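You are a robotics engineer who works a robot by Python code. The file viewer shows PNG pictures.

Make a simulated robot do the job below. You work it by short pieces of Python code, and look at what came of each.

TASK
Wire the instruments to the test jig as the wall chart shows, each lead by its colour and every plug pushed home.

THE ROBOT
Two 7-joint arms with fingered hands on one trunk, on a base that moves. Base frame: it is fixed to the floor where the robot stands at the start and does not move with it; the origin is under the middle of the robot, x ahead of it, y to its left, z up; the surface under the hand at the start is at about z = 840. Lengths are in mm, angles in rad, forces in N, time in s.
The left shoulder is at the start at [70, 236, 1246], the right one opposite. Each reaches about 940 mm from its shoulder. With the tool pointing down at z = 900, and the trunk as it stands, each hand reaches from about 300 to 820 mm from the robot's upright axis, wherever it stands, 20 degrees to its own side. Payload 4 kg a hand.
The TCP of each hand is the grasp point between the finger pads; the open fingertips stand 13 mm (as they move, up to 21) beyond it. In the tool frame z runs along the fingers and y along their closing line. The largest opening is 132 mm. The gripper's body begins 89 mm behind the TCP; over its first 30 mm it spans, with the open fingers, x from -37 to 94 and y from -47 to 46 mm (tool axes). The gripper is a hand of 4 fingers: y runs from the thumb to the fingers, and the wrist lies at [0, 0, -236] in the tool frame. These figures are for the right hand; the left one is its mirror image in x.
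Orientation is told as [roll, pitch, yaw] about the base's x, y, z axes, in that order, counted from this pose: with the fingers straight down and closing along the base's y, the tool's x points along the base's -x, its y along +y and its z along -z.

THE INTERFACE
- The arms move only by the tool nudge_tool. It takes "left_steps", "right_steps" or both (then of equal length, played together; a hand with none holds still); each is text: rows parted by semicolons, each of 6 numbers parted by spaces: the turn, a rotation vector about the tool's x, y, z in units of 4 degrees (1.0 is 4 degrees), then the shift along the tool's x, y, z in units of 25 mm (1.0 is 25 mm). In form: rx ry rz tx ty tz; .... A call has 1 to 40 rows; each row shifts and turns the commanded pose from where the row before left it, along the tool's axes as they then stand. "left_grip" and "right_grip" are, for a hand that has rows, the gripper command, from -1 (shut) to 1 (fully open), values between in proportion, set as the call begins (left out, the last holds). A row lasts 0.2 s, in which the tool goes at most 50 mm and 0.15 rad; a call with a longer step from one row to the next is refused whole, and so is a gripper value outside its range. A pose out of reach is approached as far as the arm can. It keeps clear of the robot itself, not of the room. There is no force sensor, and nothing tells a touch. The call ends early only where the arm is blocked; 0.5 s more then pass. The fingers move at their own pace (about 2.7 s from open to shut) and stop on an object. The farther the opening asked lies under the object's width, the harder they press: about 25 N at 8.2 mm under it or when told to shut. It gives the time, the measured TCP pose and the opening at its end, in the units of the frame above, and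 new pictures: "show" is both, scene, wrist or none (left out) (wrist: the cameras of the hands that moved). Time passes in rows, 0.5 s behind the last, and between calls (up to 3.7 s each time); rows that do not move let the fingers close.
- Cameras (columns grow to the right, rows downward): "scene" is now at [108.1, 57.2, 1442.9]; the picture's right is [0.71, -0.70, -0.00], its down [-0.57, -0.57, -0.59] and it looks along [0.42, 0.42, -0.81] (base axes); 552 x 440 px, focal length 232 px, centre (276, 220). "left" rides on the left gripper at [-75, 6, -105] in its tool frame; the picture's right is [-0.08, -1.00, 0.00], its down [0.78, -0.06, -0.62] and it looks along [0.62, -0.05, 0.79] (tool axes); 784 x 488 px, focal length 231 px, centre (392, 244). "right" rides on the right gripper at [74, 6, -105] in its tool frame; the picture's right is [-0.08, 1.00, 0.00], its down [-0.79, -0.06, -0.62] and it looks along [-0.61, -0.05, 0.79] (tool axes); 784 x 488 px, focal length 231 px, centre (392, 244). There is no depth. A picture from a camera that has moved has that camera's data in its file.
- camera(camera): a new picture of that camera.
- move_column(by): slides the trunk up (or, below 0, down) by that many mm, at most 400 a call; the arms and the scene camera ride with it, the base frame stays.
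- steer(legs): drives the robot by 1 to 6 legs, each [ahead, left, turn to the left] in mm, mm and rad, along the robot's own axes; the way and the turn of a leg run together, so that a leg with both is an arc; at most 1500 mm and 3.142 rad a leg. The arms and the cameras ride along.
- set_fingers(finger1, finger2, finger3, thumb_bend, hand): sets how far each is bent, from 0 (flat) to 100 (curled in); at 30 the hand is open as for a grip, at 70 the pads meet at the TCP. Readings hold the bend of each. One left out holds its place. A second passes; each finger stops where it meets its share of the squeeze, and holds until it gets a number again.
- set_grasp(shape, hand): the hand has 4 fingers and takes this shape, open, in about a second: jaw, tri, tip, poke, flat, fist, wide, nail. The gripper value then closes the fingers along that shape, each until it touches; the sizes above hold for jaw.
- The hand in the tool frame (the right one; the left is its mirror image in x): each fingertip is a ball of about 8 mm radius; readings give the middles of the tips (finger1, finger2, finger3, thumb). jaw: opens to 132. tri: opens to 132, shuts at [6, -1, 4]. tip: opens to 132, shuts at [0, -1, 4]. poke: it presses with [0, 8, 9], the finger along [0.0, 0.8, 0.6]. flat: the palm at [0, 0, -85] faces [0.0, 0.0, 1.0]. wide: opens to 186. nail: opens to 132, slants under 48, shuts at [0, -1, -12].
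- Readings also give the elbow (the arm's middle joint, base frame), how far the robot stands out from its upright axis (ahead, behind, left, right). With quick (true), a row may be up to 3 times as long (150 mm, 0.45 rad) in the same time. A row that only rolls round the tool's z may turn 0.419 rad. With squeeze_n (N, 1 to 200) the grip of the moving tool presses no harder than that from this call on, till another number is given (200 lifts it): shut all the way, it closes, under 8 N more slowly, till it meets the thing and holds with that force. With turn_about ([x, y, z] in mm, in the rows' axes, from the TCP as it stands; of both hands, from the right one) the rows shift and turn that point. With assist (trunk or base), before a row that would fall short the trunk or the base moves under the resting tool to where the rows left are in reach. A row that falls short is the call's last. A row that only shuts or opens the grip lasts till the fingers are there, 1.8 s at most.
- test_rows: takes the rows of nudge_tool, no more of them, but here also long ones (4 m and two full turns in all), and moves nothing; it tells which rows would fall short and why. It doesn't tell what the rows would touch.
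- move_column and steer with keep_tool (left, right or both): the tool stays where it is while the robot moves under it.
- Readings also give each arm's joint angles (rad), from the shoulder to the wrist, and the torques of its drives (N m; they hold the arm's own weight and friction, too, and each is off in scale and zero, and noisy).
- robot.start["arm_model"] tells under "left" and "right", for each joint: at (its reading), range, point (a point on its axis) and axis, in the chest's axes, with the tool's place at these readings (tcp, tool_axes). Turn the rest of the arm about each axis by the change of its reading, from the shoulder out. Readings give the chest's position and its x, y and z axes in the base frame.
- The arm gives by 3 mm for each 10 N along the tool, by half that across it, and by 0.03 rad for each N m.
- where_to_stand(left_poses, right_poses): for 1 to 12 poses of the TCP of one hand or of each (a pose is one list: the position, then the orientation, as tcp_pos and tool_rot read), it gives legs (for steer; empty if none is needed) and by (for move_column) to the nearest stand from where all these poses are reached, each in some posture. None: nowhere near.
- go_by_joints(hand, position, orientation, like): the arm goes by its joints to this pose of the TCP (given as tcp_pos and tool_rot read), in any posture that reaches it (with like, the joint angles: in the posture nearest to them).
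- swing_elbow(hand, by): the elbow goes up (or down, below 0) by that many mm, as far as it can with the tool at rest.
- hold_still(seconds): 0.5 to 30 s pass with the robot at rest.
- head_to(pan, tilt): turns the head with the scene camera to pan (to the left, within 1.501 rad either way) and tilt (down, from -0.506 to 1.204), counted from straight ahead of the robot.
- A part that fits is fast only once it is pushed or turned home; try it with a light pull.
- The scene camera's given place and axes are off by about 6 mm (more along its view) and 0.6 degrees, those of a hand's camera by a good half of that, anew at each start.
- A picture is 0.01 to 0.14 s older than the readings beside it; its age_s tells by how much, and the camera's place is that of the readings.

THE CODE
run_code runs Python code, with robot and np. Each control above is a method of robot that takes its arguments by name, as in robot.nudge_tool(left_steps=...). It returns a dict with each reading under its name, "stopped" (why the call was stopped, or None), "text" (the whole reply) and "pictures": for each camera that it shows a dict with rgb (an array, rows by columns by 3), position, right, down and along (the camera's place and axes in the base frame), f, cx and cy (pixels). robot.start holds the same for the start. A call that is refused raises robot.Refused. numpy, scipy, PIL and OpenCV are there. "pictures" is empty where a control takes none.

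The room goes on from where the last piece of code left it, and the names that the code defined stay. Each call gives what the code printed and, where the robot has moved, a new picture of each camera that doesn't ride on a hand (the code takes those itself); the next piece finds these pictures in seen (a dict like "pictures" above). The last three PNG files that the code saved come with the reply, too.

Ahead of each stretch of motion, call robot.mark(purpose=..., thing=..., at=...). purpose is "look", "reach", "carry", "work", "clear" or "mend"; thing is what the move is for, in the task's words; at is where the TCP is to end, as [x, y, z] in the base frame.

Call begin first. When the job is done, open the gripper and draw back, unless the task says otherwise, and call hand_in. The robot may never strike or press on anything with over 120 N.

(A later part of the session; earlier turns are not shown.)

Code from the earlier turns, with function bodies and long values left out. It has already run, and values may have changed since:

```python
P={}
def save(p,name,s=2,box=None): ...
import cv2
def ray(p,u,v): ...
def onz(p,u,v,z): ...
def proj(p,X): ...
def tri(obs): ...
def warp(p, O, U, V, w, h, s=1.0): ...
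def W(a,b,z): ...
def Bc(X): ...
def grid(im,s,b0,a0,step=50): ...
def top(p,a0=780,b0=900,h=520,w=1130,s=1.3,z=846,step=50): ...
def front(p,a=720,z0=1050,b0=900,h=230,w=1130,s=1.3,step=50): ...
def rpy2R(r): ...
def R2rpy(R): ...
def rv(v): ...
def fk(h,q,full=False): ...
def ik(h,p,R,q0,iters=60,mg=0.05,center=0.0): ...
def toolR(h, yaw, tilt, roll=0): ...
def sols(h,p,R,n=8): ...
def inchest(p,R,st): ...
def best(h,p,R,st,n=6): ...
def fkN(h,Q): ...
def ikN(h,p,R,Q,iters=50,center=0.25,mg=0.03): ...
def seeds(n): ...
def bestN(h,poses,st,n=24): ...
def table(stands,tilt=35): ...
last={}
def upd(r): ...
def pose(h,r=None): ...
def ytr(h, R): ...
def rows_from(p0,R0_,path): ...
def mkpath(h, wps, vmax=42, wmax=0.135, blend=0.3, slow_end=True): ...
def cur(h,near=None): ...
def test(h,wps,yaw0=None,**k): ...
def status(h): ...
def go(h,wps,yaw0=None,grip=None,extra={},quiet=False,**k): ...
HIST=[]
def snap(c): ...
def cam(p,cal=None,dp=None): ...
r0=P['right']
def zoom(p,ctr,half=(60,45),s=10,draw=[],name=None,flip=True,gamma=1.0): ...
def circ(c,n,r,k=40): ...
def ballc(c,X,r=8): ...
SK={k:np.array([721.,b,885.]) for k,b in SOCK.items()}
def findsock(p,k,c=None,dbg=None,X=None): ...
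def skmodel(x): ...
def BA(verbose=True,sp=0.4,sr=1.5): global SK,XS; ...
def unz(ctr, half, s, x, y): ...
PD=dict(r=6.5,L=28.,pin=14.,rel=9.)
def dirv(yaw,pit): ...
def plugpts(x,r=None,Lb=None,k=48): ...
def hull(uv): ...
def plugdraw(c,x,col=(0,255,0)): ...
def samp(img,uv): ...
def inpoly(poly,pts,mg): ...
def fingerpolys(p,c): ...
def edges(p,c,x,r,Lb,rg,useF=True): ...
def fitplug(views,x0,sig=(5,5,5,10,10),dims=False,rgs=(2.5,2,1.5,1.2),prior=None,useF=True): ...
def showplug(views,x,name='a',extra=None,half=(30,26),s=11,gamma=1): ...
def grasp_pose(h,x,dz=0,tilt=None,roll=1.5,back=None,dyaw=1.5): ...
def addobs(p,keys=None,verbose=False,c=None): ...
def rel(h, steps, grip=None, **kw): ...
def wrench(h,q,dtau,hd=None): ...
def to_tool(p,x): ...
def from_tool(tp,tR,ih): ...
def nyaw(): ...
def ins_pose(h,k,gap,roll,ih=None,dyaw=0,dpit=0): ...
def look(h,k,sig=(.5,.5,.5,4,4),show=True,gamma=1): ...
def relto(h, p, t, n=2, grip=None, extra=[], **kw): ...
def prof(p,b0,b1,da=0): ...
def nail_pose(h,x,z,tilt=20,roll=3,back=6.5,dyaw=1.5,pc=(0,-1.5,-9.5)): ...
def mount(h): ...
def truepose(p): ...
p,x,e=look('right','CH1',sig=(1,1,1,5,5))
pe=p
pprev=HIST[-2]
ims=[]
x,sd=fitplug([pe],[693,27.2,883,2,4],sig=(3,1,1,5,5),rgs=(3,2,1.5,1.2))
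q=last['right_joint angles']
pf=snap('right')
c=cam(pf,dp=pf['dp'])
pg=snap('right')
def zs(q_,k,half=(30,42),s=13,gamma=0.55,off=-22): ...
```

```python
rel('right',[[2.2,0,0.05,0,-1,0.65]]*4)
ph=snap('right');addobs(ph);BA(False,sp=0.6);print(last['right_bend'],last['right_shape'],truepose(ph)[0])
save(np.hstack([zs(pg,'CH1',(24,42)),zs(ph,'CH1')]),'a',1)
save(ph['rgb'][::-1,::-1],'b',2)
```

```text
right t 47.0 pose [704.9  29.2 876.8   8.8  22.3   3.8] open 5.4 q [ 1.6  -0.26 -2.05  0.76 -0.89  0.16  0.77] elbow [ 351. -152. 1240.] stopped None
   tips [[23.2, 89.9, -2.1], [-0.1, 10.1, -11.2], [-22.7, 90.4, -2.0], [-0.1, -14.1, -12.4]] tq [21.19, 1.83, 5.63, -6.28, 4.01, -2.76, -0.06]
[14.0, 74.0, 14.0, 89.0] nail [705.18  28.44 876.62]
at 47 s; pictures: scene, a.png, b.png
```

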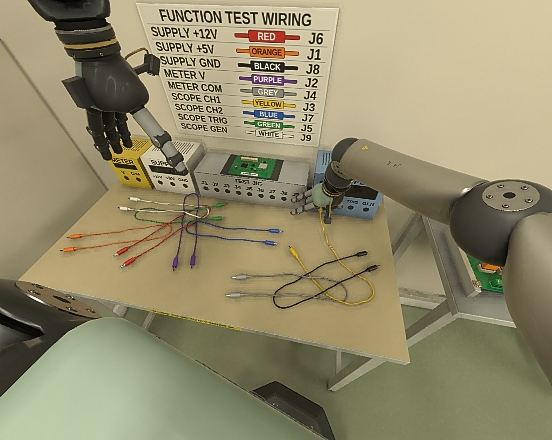

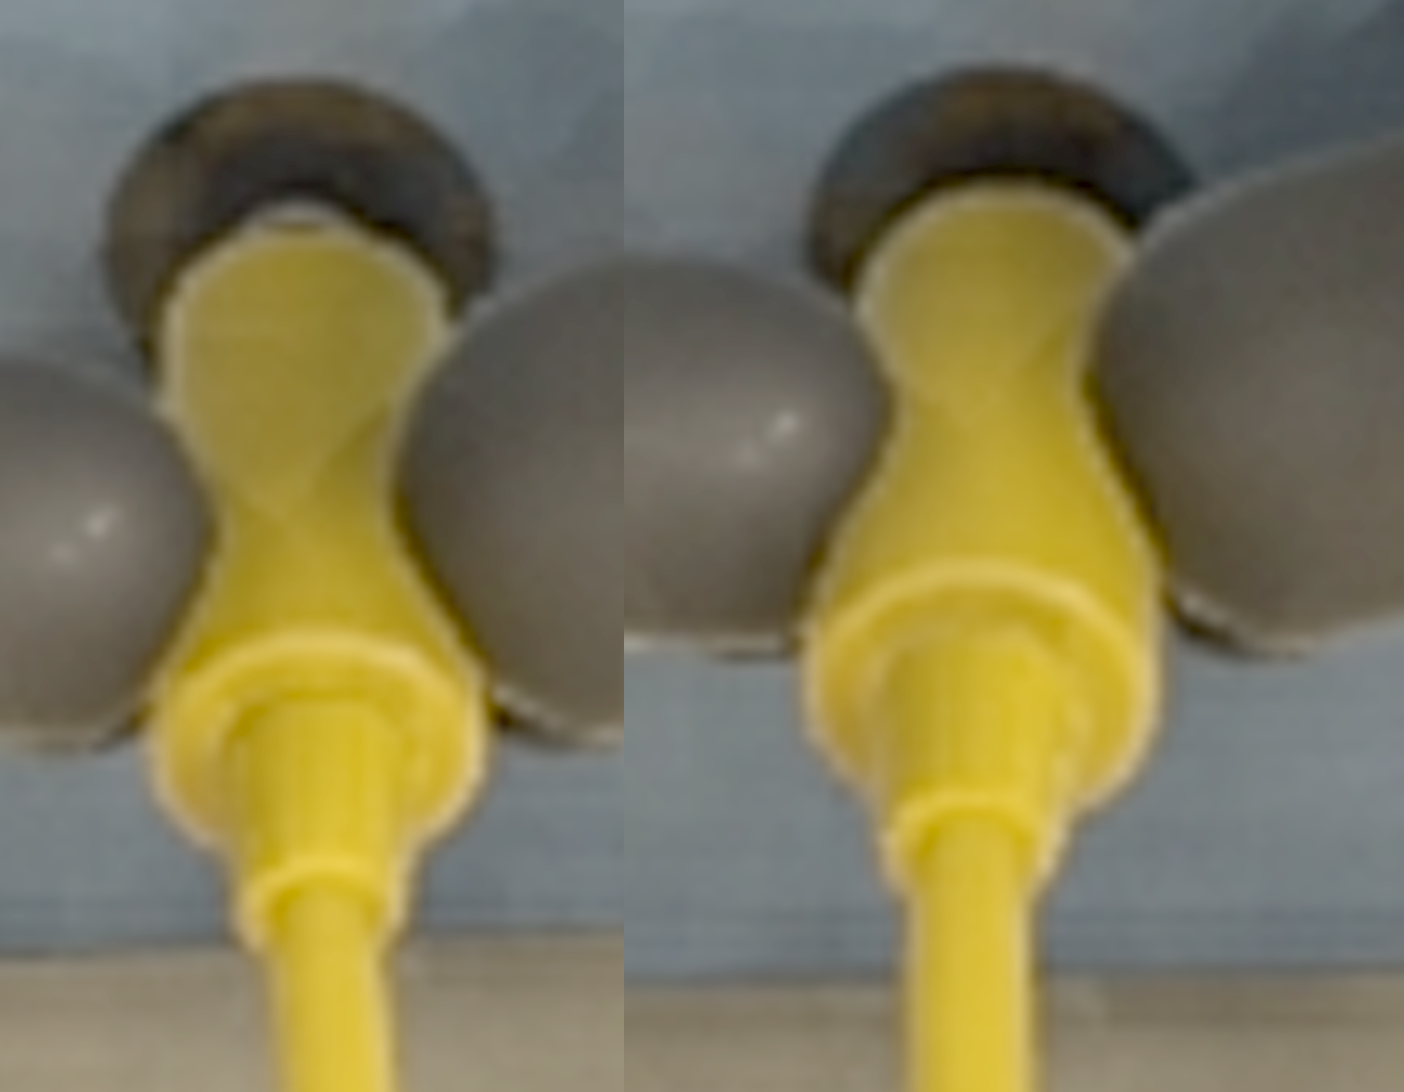

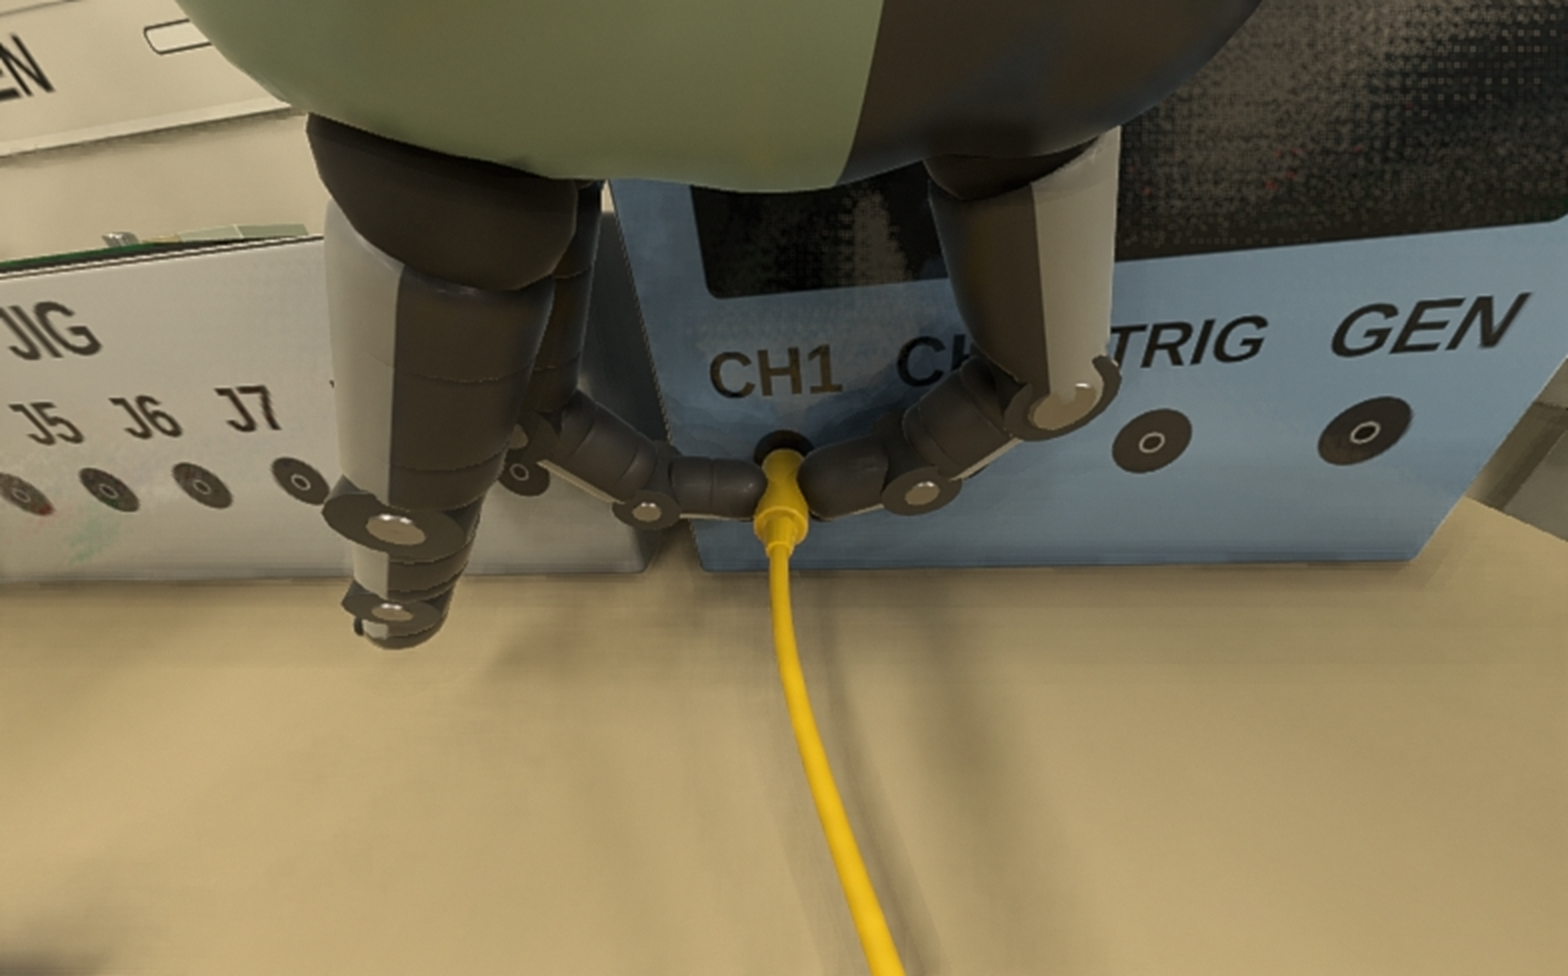

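```python
def gapfit(q_,k,g0=5,ang=(4,4),useF=True):
    def pri(y):
        d=dirv(y[3],y[4]);t=(SK[k][0]-y[0])/d[0];e=y[:3]+d*t-SK[k];return e[1:]/0.15
    best=None
    for g_ in (g0-2.5,g0,g0+2.5):
        x0=np.r_[SK[k]-dirv(nyaw(),0)*(g_+PD['L']/2),nyaw(),0]
        x,sd=fitplug([q_],x0,sig=(6,3,3,*ang),prior=pri,rgs=(2.5,2,1.5,1.2,1.0),useF=useF)
        print('  gap',round(SK[k][0]-x[0]-PD['L']/2,2),x[3:],sd[[0,3,4]])
        if g_==g0:best=x
    return best
for q_,g0 in ((pe,11),(pg,8),(ph,5)):
    print(q_['id']);x=gapfit(q_,'CH1',g0)
showplug([ph],x,'a',extra=lambda c:[(proj(c,circ(SK['CH1'],[1,0,0],9.4)),(255,0,0)),(proj(c,SK['CH1']),(255,0,0))],half=(24,36),s=13,gamma=0.6)
print(wrench('right',last['right_joint angles'],np.array(last['right_joint torques'])-[17.3,0.5,4.7,-2.6,0.62,-0.3,0.07]))
```

```text
25
  gap 8.12 [1.34 9.12] [0.61 0.25 1.3 ]
  gap 8.05 [1.23 9.36] [0.59 0.25 1.29]
  gap 8.04 [1.19 9.66] [0.59 0.25 1.27]
27
  gap 5.02 [ 1.96 11.38] [0.48 0.27 1.18]
  gap 4.79 [ 1.05 12.1 ] [0.45 0.28 1.15]
  gap 4.85 [ 1.02 11.91] [0.44 0.28 1.14]
28
  gap 4.04 [2.44 7.17] [0.42 0.28 0.86]
  gap 4.09 [2.45 7.05] [0.43 0.28 0.87]
  gap 4.13 [2.49 7.03] [0.43 0.28 0.86]
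(array([-11.58,  -1.48,   1.53]), array([-0.46,  1.31, -0.15]), array([-0.24,  0.07,  0.27, -0.09, -0.02, -0.02, -0.01]))
at 47 s; pictures: a.png
```

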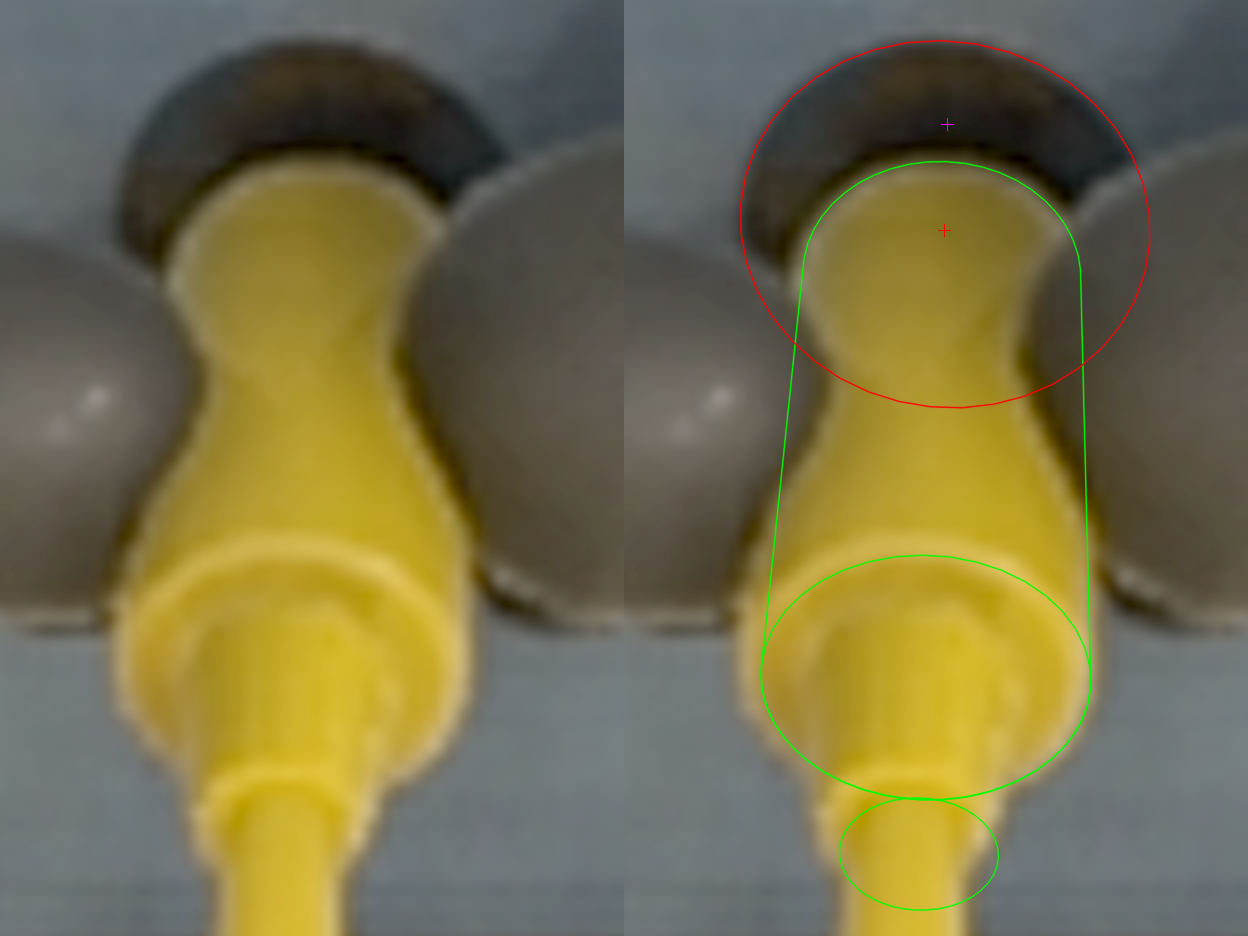

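```python
rel('right',[[-2.5,0,0.3],[-2.5,0,0.3]])
pi_=snap('right');addobs(pi_)
rel('right',[[0,0,0]],grip=19)
pj=snap('right');addobs(pj);BA(False,sp=0.6);print(truepose(pi_)[0],truepose(pj)[0])
save(np.hstack([zs(pi_,'CH1',(24,42)),zs(pj,'CH1')]),'a',1)
```

```text
right t 47.9 pose [705.6  27.5 877.7   8.7  22.5   3.8] open 5.4 q [ 1.61 -0.25 -2.04  0.79 -0.89  0.14  0.78] elbow [ 355. -156. 1242.] stopped None
   tips [[22.7, 88.1, -1.5], [-0.1, 10.1, -11.2], [-23.3, 87.9, -1.2], [-0.1, -14.1, -12.4]] tq [19.55, 0.04, 6.11, -3.74, 2.16, -1.03, -0.02]
right t 49.4 pose [707.7  30.  878.5   8.8  23.    3.8] open 19.9 q [ 1.61 -0.25 -2.04  0.79 -0.88  0.14  0.78] elbow [ 351. -156. 1240.] stopped None
   tips [[22.7, 95.0, -5.8], [-0.1, 16.7, -10.8], [-22.6, 97.7, -7.7], [-0.2, -19.2, -12.5]] tq [16.94, 0.53, 4.57, -2.76, 0.65, -0.27, 0.07]
[705.01  28.51 877.39] [707.6   29.16 878.31]
at 49 s; pictures: scene, a.png
```

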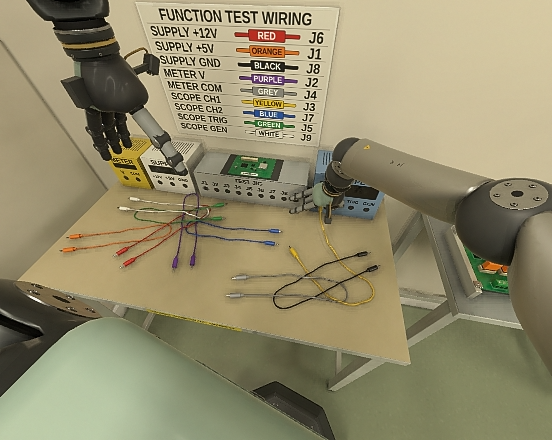

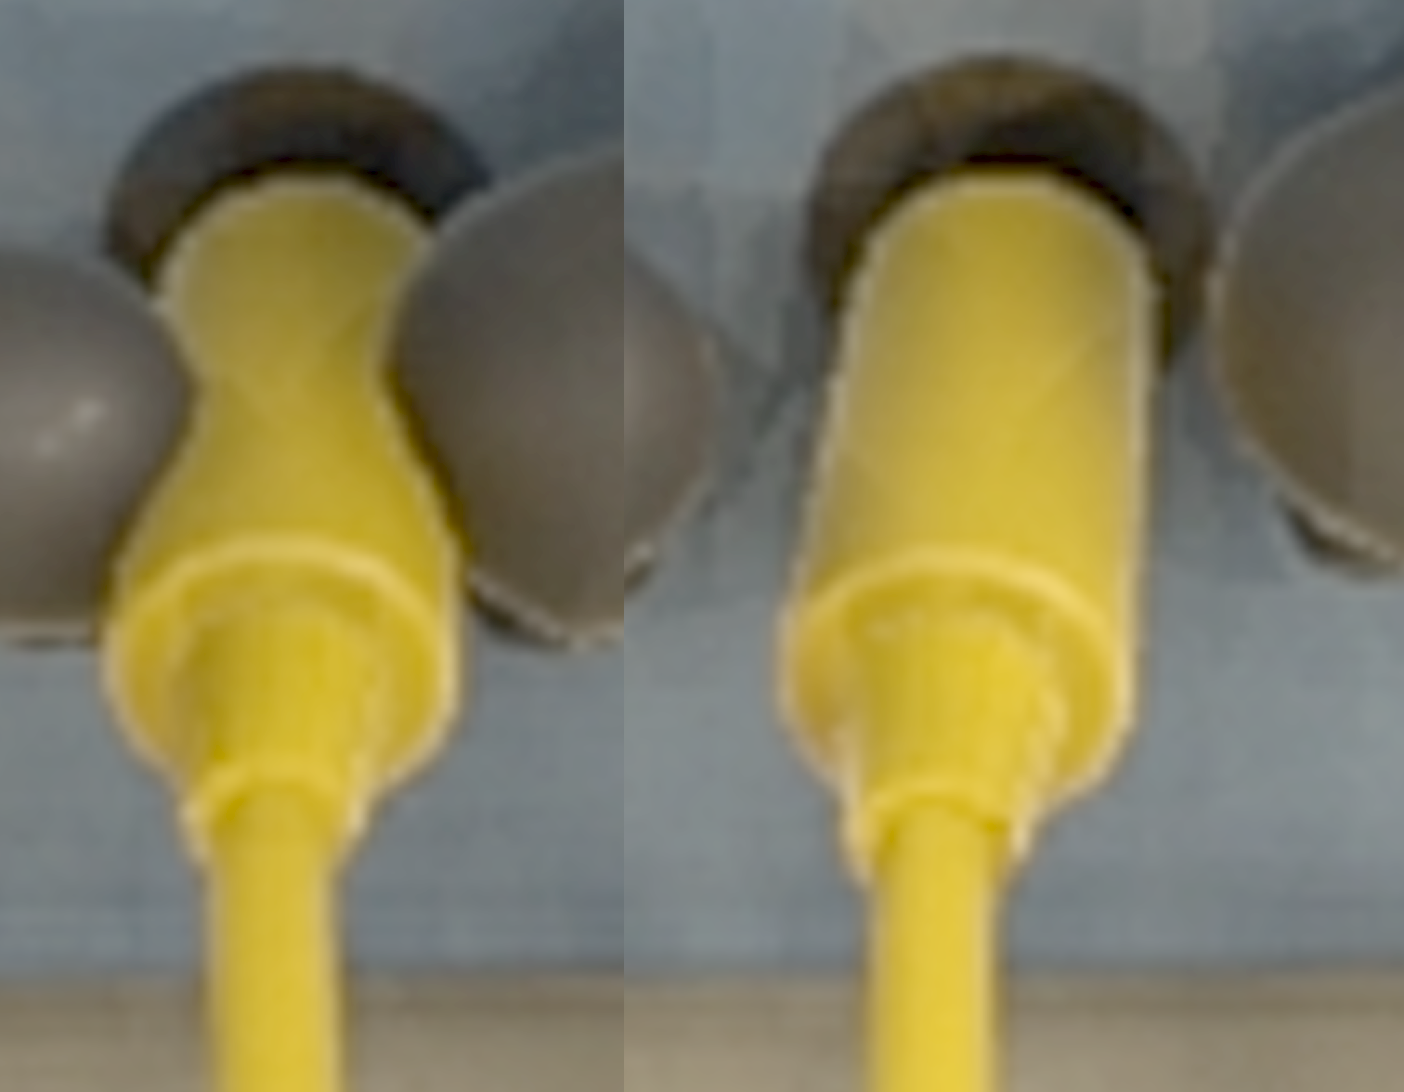

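```python
x=gapfit(pj,'CH1',4)
showplug([pj],x,'a',extra=lambda c:[(proj(c,circ(SK['CH1'],[1,0,0],9.4)),(255,0,0)),(proj(c,SK['CH1']),(255,0,0))],half=(24,36),s=13,gamma=0.6)
s=snap('scene');save(s,'b',10,(270,170,370,250))
print(x)
```

```text
gap 6.85 [ 1.09 -1.86] [0.36 0.21 0.66]
  gap 8.33 [ 1.29 -1.94] [0.4  0.21 0.6 ]
  gap 7.2 [ 0.95 -0.99] [0.36 0.2  0.58]
[698.35  27.55 885.09   1.29  -1.94]
at 49 s; pictures: a.png, b.png
```

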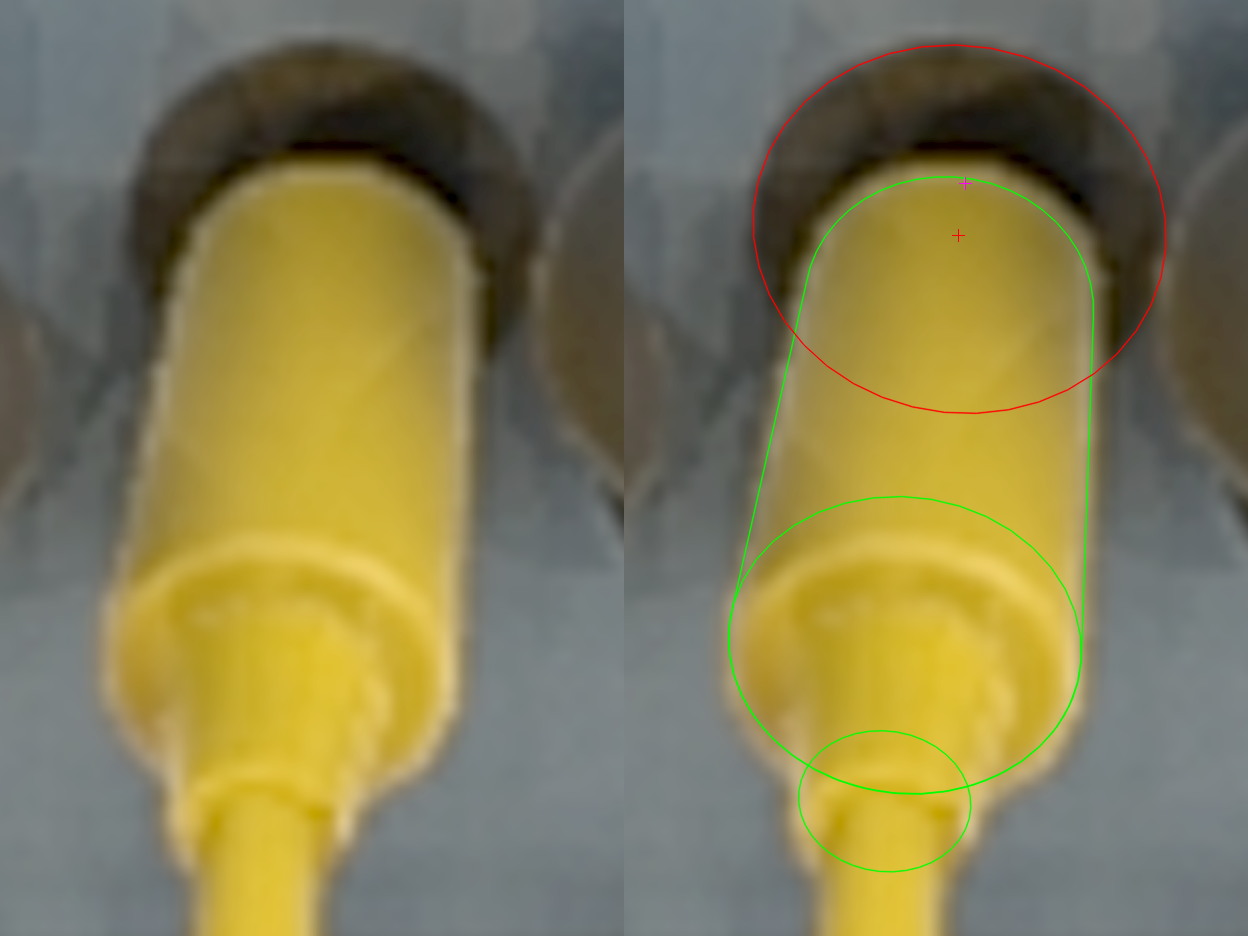

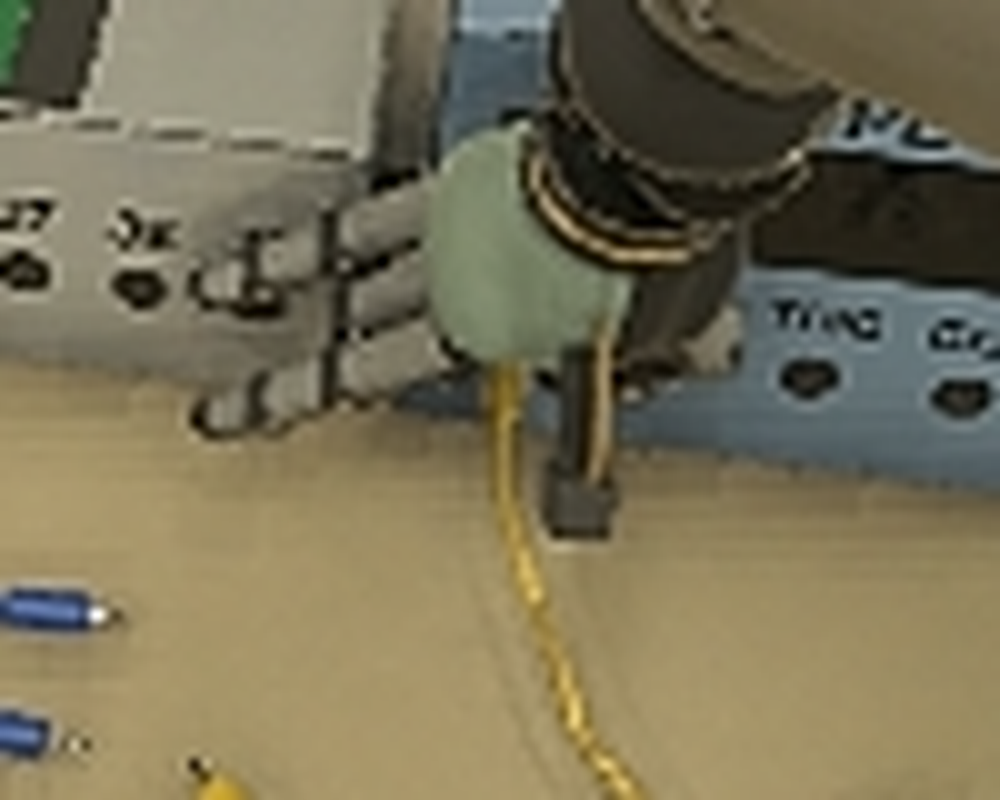

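```python
t=np.array([699.5,28.3,872.8,7.5,23,3.8])
relto('right',pj,t)
pk0=snap('right');addobs(pk0)
rel('right',[[0,0,0]],grip=0,squeeze_n=40)
pk=snap('right');addobs(pk)
rel('right',[[1.5,0,1.0],[2,0,0.8],[2,0,0.3],[2,0,0]])
pl=snap('right');addobs(pl);BA(False,sp=0.6);print([truepose(q_)[0] for q_ in (pk0,pk,pl)],last['right_bend'])
save(np.hstack([zs(q_,'CH1',(22,42),10) for q_ in (pk0,pk,pl)]),'a',1)
```

```text
delta [-8.1  -0.86 -5.51] [ 0.03  0.01 -1.32]
right t 50.3 pose [699.6  27.6 873.1   7.7  22.9   3.7] open 19.6 q [ 1.61 -0.22 -2.03  0.86 -0.89  0.09  0.81] elbow [ 353. -164. 1242.] stopped None
   tips [[23.1, 102.5, -12.3], [-0.1, 16.7, -10.8], [-22.8, 98.5, -8.2], [0.3, -18.8, -11.9]] tq [16.67, -0.19, 4.7, -3.07, 0.54, -0.12, 0.02]
right t 51.6 pose [699.   27.6 873.2   7.6  22.8   3.7] open 8.8 q [ 1.61 -0.22 -2.03  0.86 -0.89  0.09  0.81] elbow [ 353. -163. 1238.] stopped None
   tips [[22.7, 93.5, -6.4], [-0.1, 11.3, -11.7], [-23.1, 88.9, -1.2], [0.1, -12.6, -13.9]] tq [17.16, 0.61, 4.89, -2.55, 0.35, -0.17, 0.04]
right t 52.7 pose [701.6  29.2 873.5   7.9  22.6   3.8] open 8.2 q [ 1.6  -0.24 -2.04  0.81 -0.89  0.11  0.79] elbow [ 353. -161. 1239.] stopped None
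   tips [[22.5, 77.8, 4.0], [-0.1, 11.3, -11.7], [-23.1, 88.9, -1.2], [0.1, -12.6, -13.9]] tq [19.86, 1.23, 5.24, -5.82, 2.78, -2.08, -0.01]
[array([699.11,  26.94, 873.23]), array([698.95,  28.  , 872.77]), array([700.48,  28.47, 873.58])] [26.0, 74.0, 14.0, 91.0]
at 53 s; pictures: scene, a.png
```

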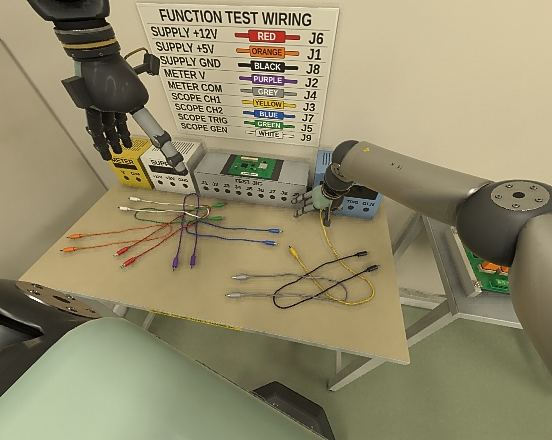

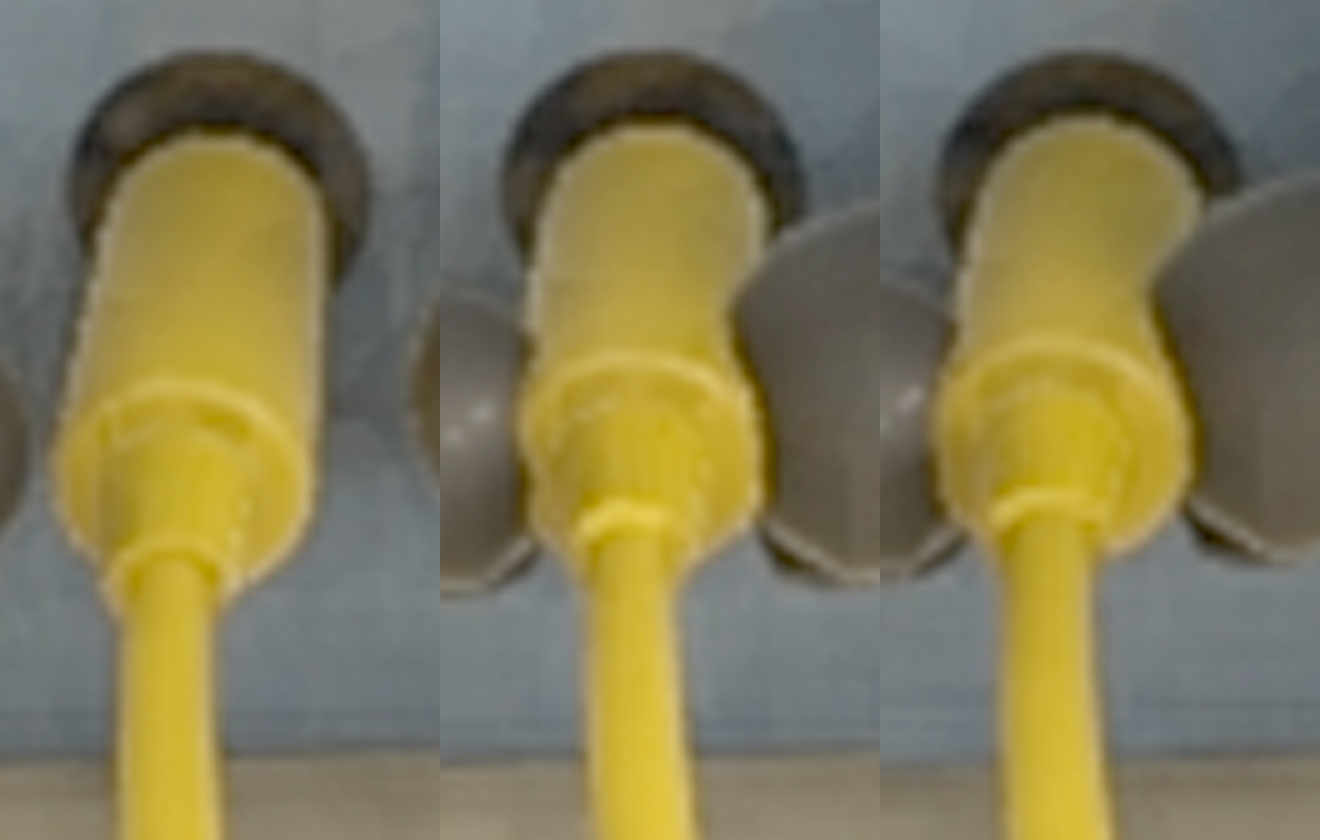

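```python
rel('right',[[2,0,0],[2,0,0],[2,0,0]])
pm=snap('right');addobs(pm);BA(False,sp=0.6);print([truepose(q_)[0] for q_ in (pl,pm)],last['right_bend'])
save(np.hstack([zs(q_,'CH1',(26,42),12) for q_ in (pl,pm)]),'a',1)
```

```text
right t 53.8 pose [705.4  29.6 874.    7.9  22.6   3.9] open 8.8 q [ 1.59 -0.26 -2.05  0.76 -0.89  0.14  0.78] elbow [ 350. -153. 1236.] stopped None
   tips [[22.5, 77.8, 4.0], [-0.1, 11.3, -11.7], [-23.1, 88.9, -1.2], [0.1, -12.6, -13.9]] tq [21.1, 2.36, 5.39, -6.26, 3.67, -2.77, -0.03]
[array([700.51,  28.47, 873.53]), array([705.36,  28.88, 873.15])] [26.0, 74.0, 14.0, 91.0]
at 54 s; pictures: scene, a.png
```

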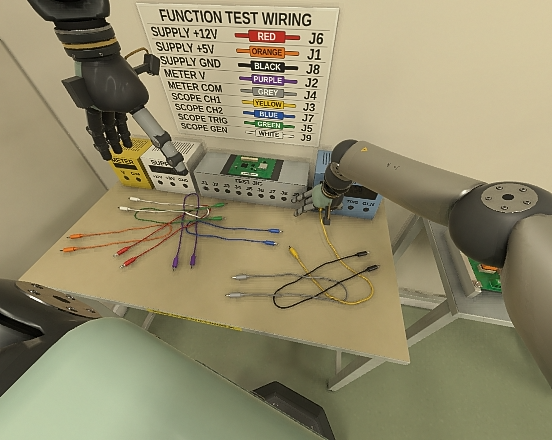

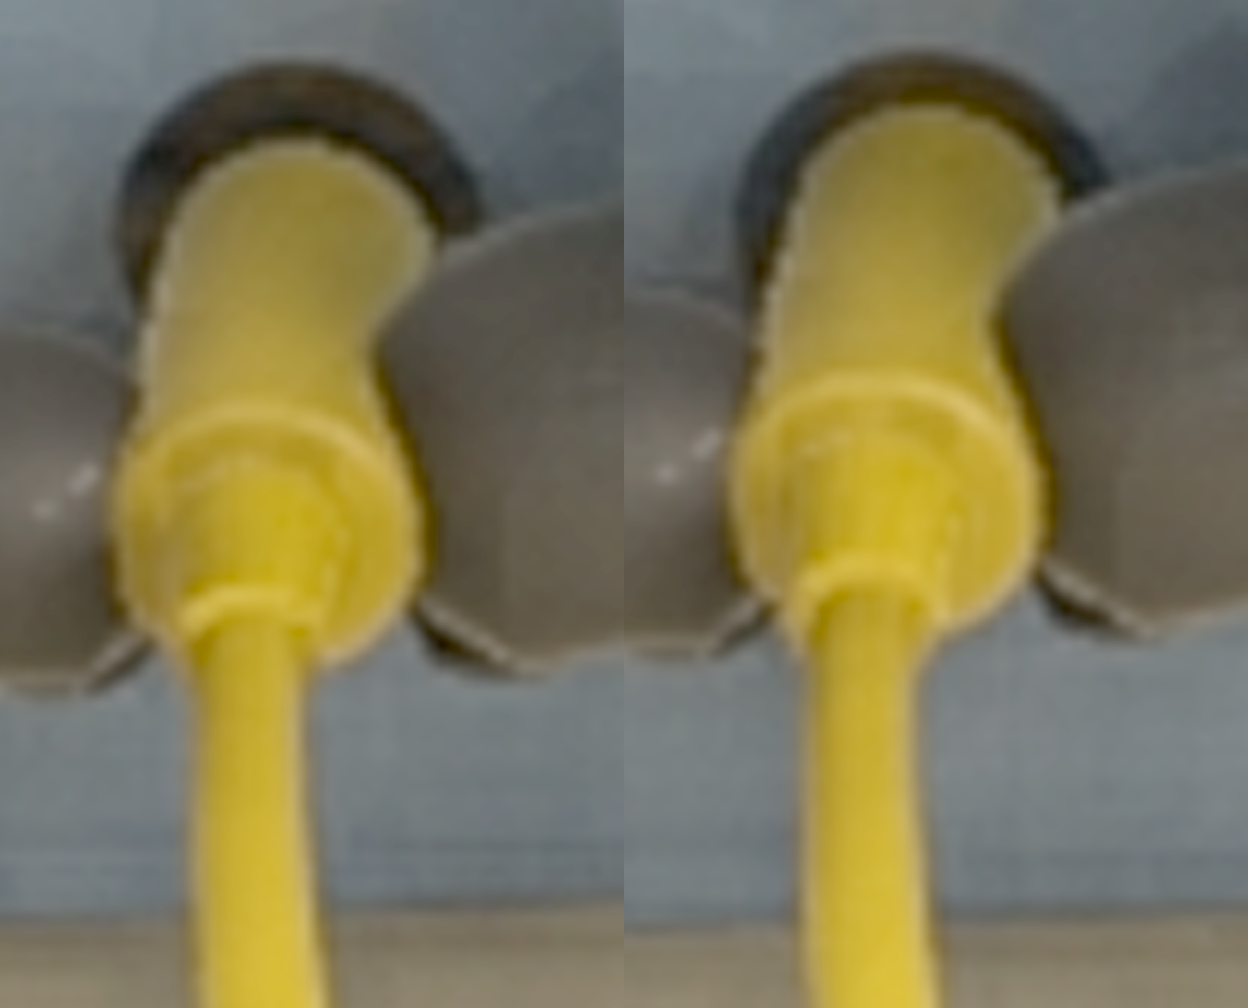

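```python
rel('right',[[1.5,0,0,0,0,0.5],[1.5,0,0,0,0,0.5]])
pn=snap('right');addobs(pn)
rel('right',[[-5,0,0],[-5,0,0],[-3,0,0]])
po=snap('right');addobs(po);BA(False,sp=0.6);print([truepose(q_)[0] for q_ in (pm,pn,po)],last['right_bend'])
save(np.hstack([zs(q_,'CH1',(22,42),10) for q_ in (pm,pn,po)]),'a',1)
```

```text
right t 54.4 pose [706.2  29.5 872.1   8.3  22.7   3.9] open 8.9 q [ 1.59 -0.26 -2.05  0.76 -0.88  0.14  0.76] elbow [ 350. -151. 1234.] stopped None
   tips [[22.5, 77.8, 4.0], [-0.1, 11.3, -11.7], [-23.1, 88.9, -1.2], [0.3, -11.7, -15.1]] tq [22.56, 3.3, 4.71, -7.82, 4.24, -3.79, -0.02]
right t 55.4 pose [703.5  27.6 874.    8.2  23.1   3.7] open 7.5 q [ 1.6  -0.22 -2.02  0.84 -0.88  0.09  0.79] elbow [ 353. -164. 1242.] stopped None
   tips [[22.5, 77.8, 4.0], [-0.1, 11.3, -11.7], [-23.1, 88.9, -1.2], [-0.1, -13.3, -13.7]] tq [16.48, 0.85, 4.48, -2.07, -1.1, 0.5, 0.05]
[array([705.41,  28.85, 873.11]), array([705.96,  28.87, 872.51]), array([703.63,  27.64, 874.08])] [26.0, 73.0, 14.0, 91.0]
at 55 s; pictures: scene, a.png
```

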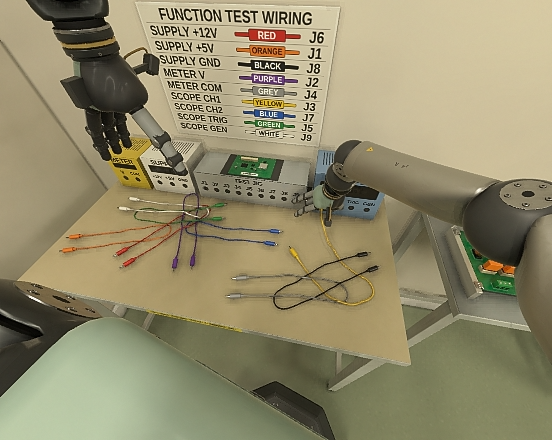

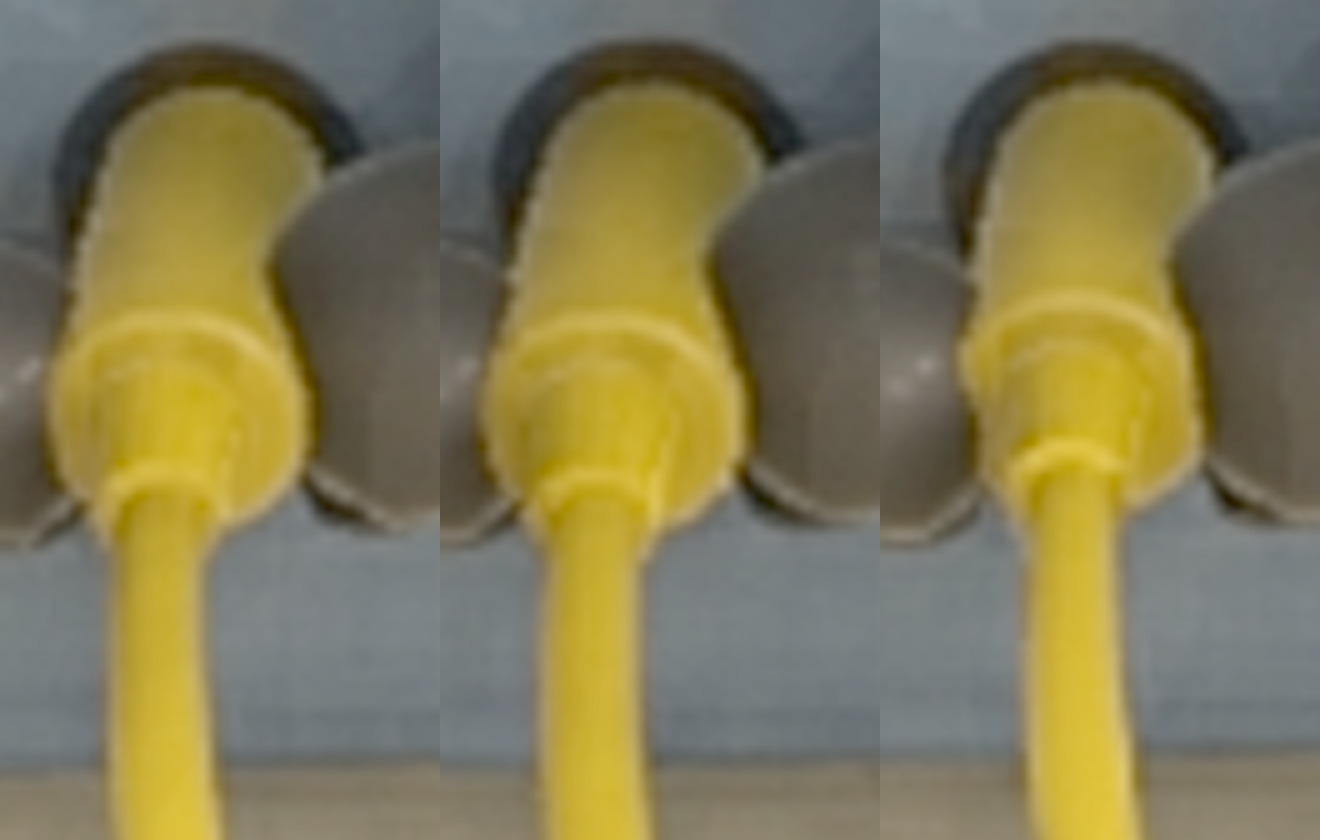

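```python
park=np.array([370,-340,1090,10,10,0.])
robot.mark(purpose='clear',thing='yellow lead plug in SCOPE CH1',at=W(*park[:3]).tolist())
rel('right',[[1,0,0]],grip=22)
c0=cur('right')
test('right',[c0+[-25,0,45,0,0,0],park])
go('right',[c0+[-25,0,45,0,0,0],park])
s=snap('scene');save(s,'a',3,(60,100,440,370))
rp=snap('right');save(rp['rgb'][::-1,::-1],'b',1.6)
```

```text
right t 57.1 pose [702.9  26.9 874.9   8.3  23.1   3.8] open 23.8 q [ 1.6  -0.22 -2.02  0.84 -0.89  0.1   0.79] elbow [ 353. -164. 1242.] stopped None
   tips [[23.1, 102.2, -11.9], [-0.4, 19.1, -11.6], [-23.0, 102.2, -11.3], [-0.1, -21.1, -13.3]] tq [16.95, -0.19, 4.89, -2.52, 0.63, -0.26, 0.08]
15 rows
every row is in reach
right fingertips at the last pose, as now bent (base frame): [[390.0, -124.0, 1098.0], [450.0, -185.0, 1102.0], [430.0, -102.0, 1105.0], [470.0, -221.0, 1104.0]]
right t 60.7 pose [ 374.  -340.2 1090.9   10.3    9.9   -0.3] open 22.9 q [ 2.47  1.03 -2.17  2.14 -1.36  0.37  0.61] elbow [  66. -490. 1393.] stopped None
   tips [[23.1, 102.2, -11.9], [0.2, 20.1, -11.3], [-22.9, 103.2, -12.4], [-0.1, -21.1, -13.3]] tq [9.24, -6.98, 6.67, -2.96, 0.1, 0.02, 0.08]
at 61 s; pictures: scene, a.png, b.png
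```

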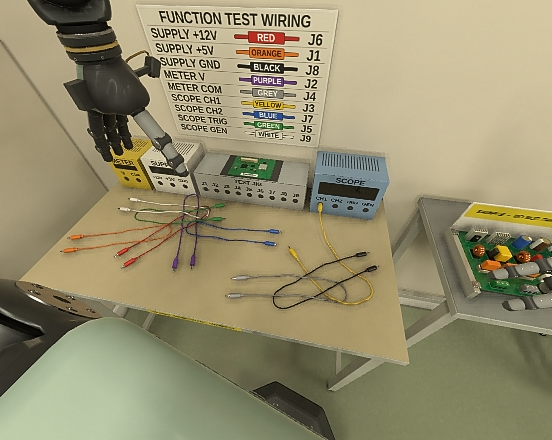

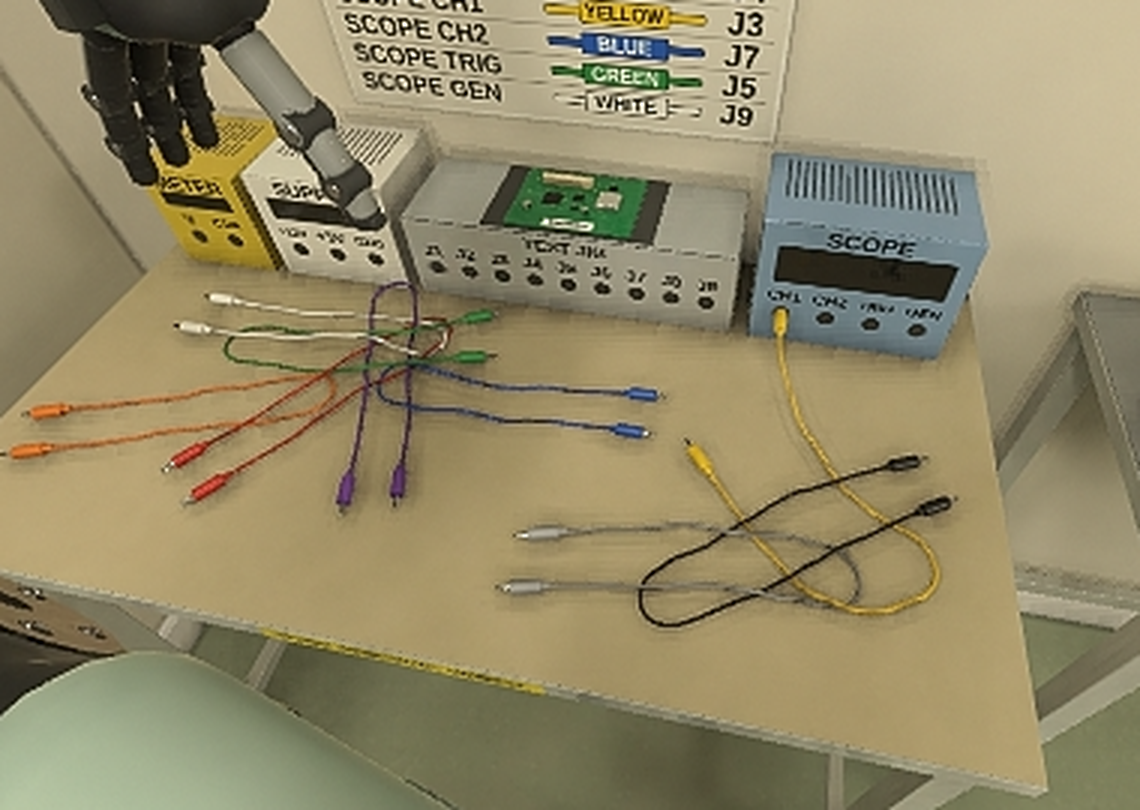

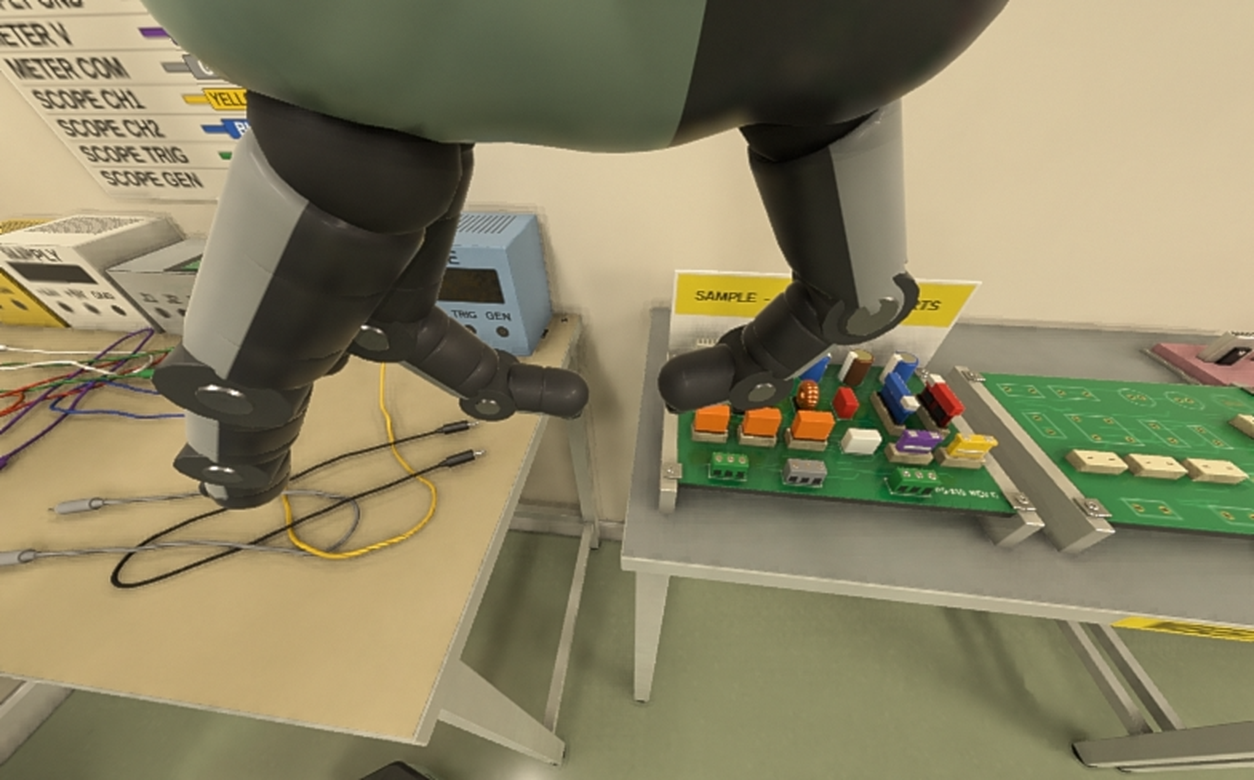

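```python
l0=P['left'];l0['tips']=np.array(robot.start['left_fingertips']);r0['tips']=np.array(robot.start['right_fingertips'])
a_=r0['rgb'].copy();b_=l0['rgb'][:,::-1].copy()
from scipy.optimize import minimize
def match(box):
    x0,y0,x1,y1=box
    def feat(im):
        g=im.astype(np.float32).mean(2);g=np.minimum(g,95);return cv2.GaussianBlur(g,(0,0),0.8)
    fa,fb=feat(a_),feat(b_);T=fa[y0:y1,x0:x1];m=12
    R_=cv2.matchTemplate(fb[y0-m:y1+m,x0-m:x1+m],T,cv2.TM_CCOEFF_NORMED);j,i=np.unravel_index(R_.argmax(),R_.shape)
    sx=(R_[j,i+1]-R_[j,i-1])/(2*(2*R_[j,i]-R_[j,i+1]-R_[j,i-1]));sy=(R_[j+1,i]-R_[j-1,i])/(2*(2*R_[j,i]-R_[j+1,i]-R_[j-1,i]))
    return np.array([i-m+sx,j-m+sy]),R_.max()
ims=[]
for bx in [(505,150,600,205),(225,210,300,262),(540,200,635,260),(205,265,290,320)]:
    print(bx,match(bx))
    ims.append(np.hstack([cv2.resize(im[bx[1]:bx[1]+55,bx[0]:bx[0]+95],None,fx=6,fy=6,interpolation=cv2.INTER_CUBIC) for im in (a_,b_)]))
save(np.vstack(ims),'a',1)
mount('left')
```

```text
(505, 150, 600, 205) (array([-1.94, -1.77]), np.float32(0.98748356))
(225, 210, 300, 262) (array([-4.19, -2.06]), np.float32(0.39714745))
(540, 200, 635, 260) (array([-3.88, -2.71]), np.float32(0.8944115))
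(205, 265, 290, 320) (array([-2.5 , -2.31]), np.float32(0.6955417))
left [ -74.97    6.63 -104.53] [0. 0. 0.]
at 61 s; pictures: a.png
```

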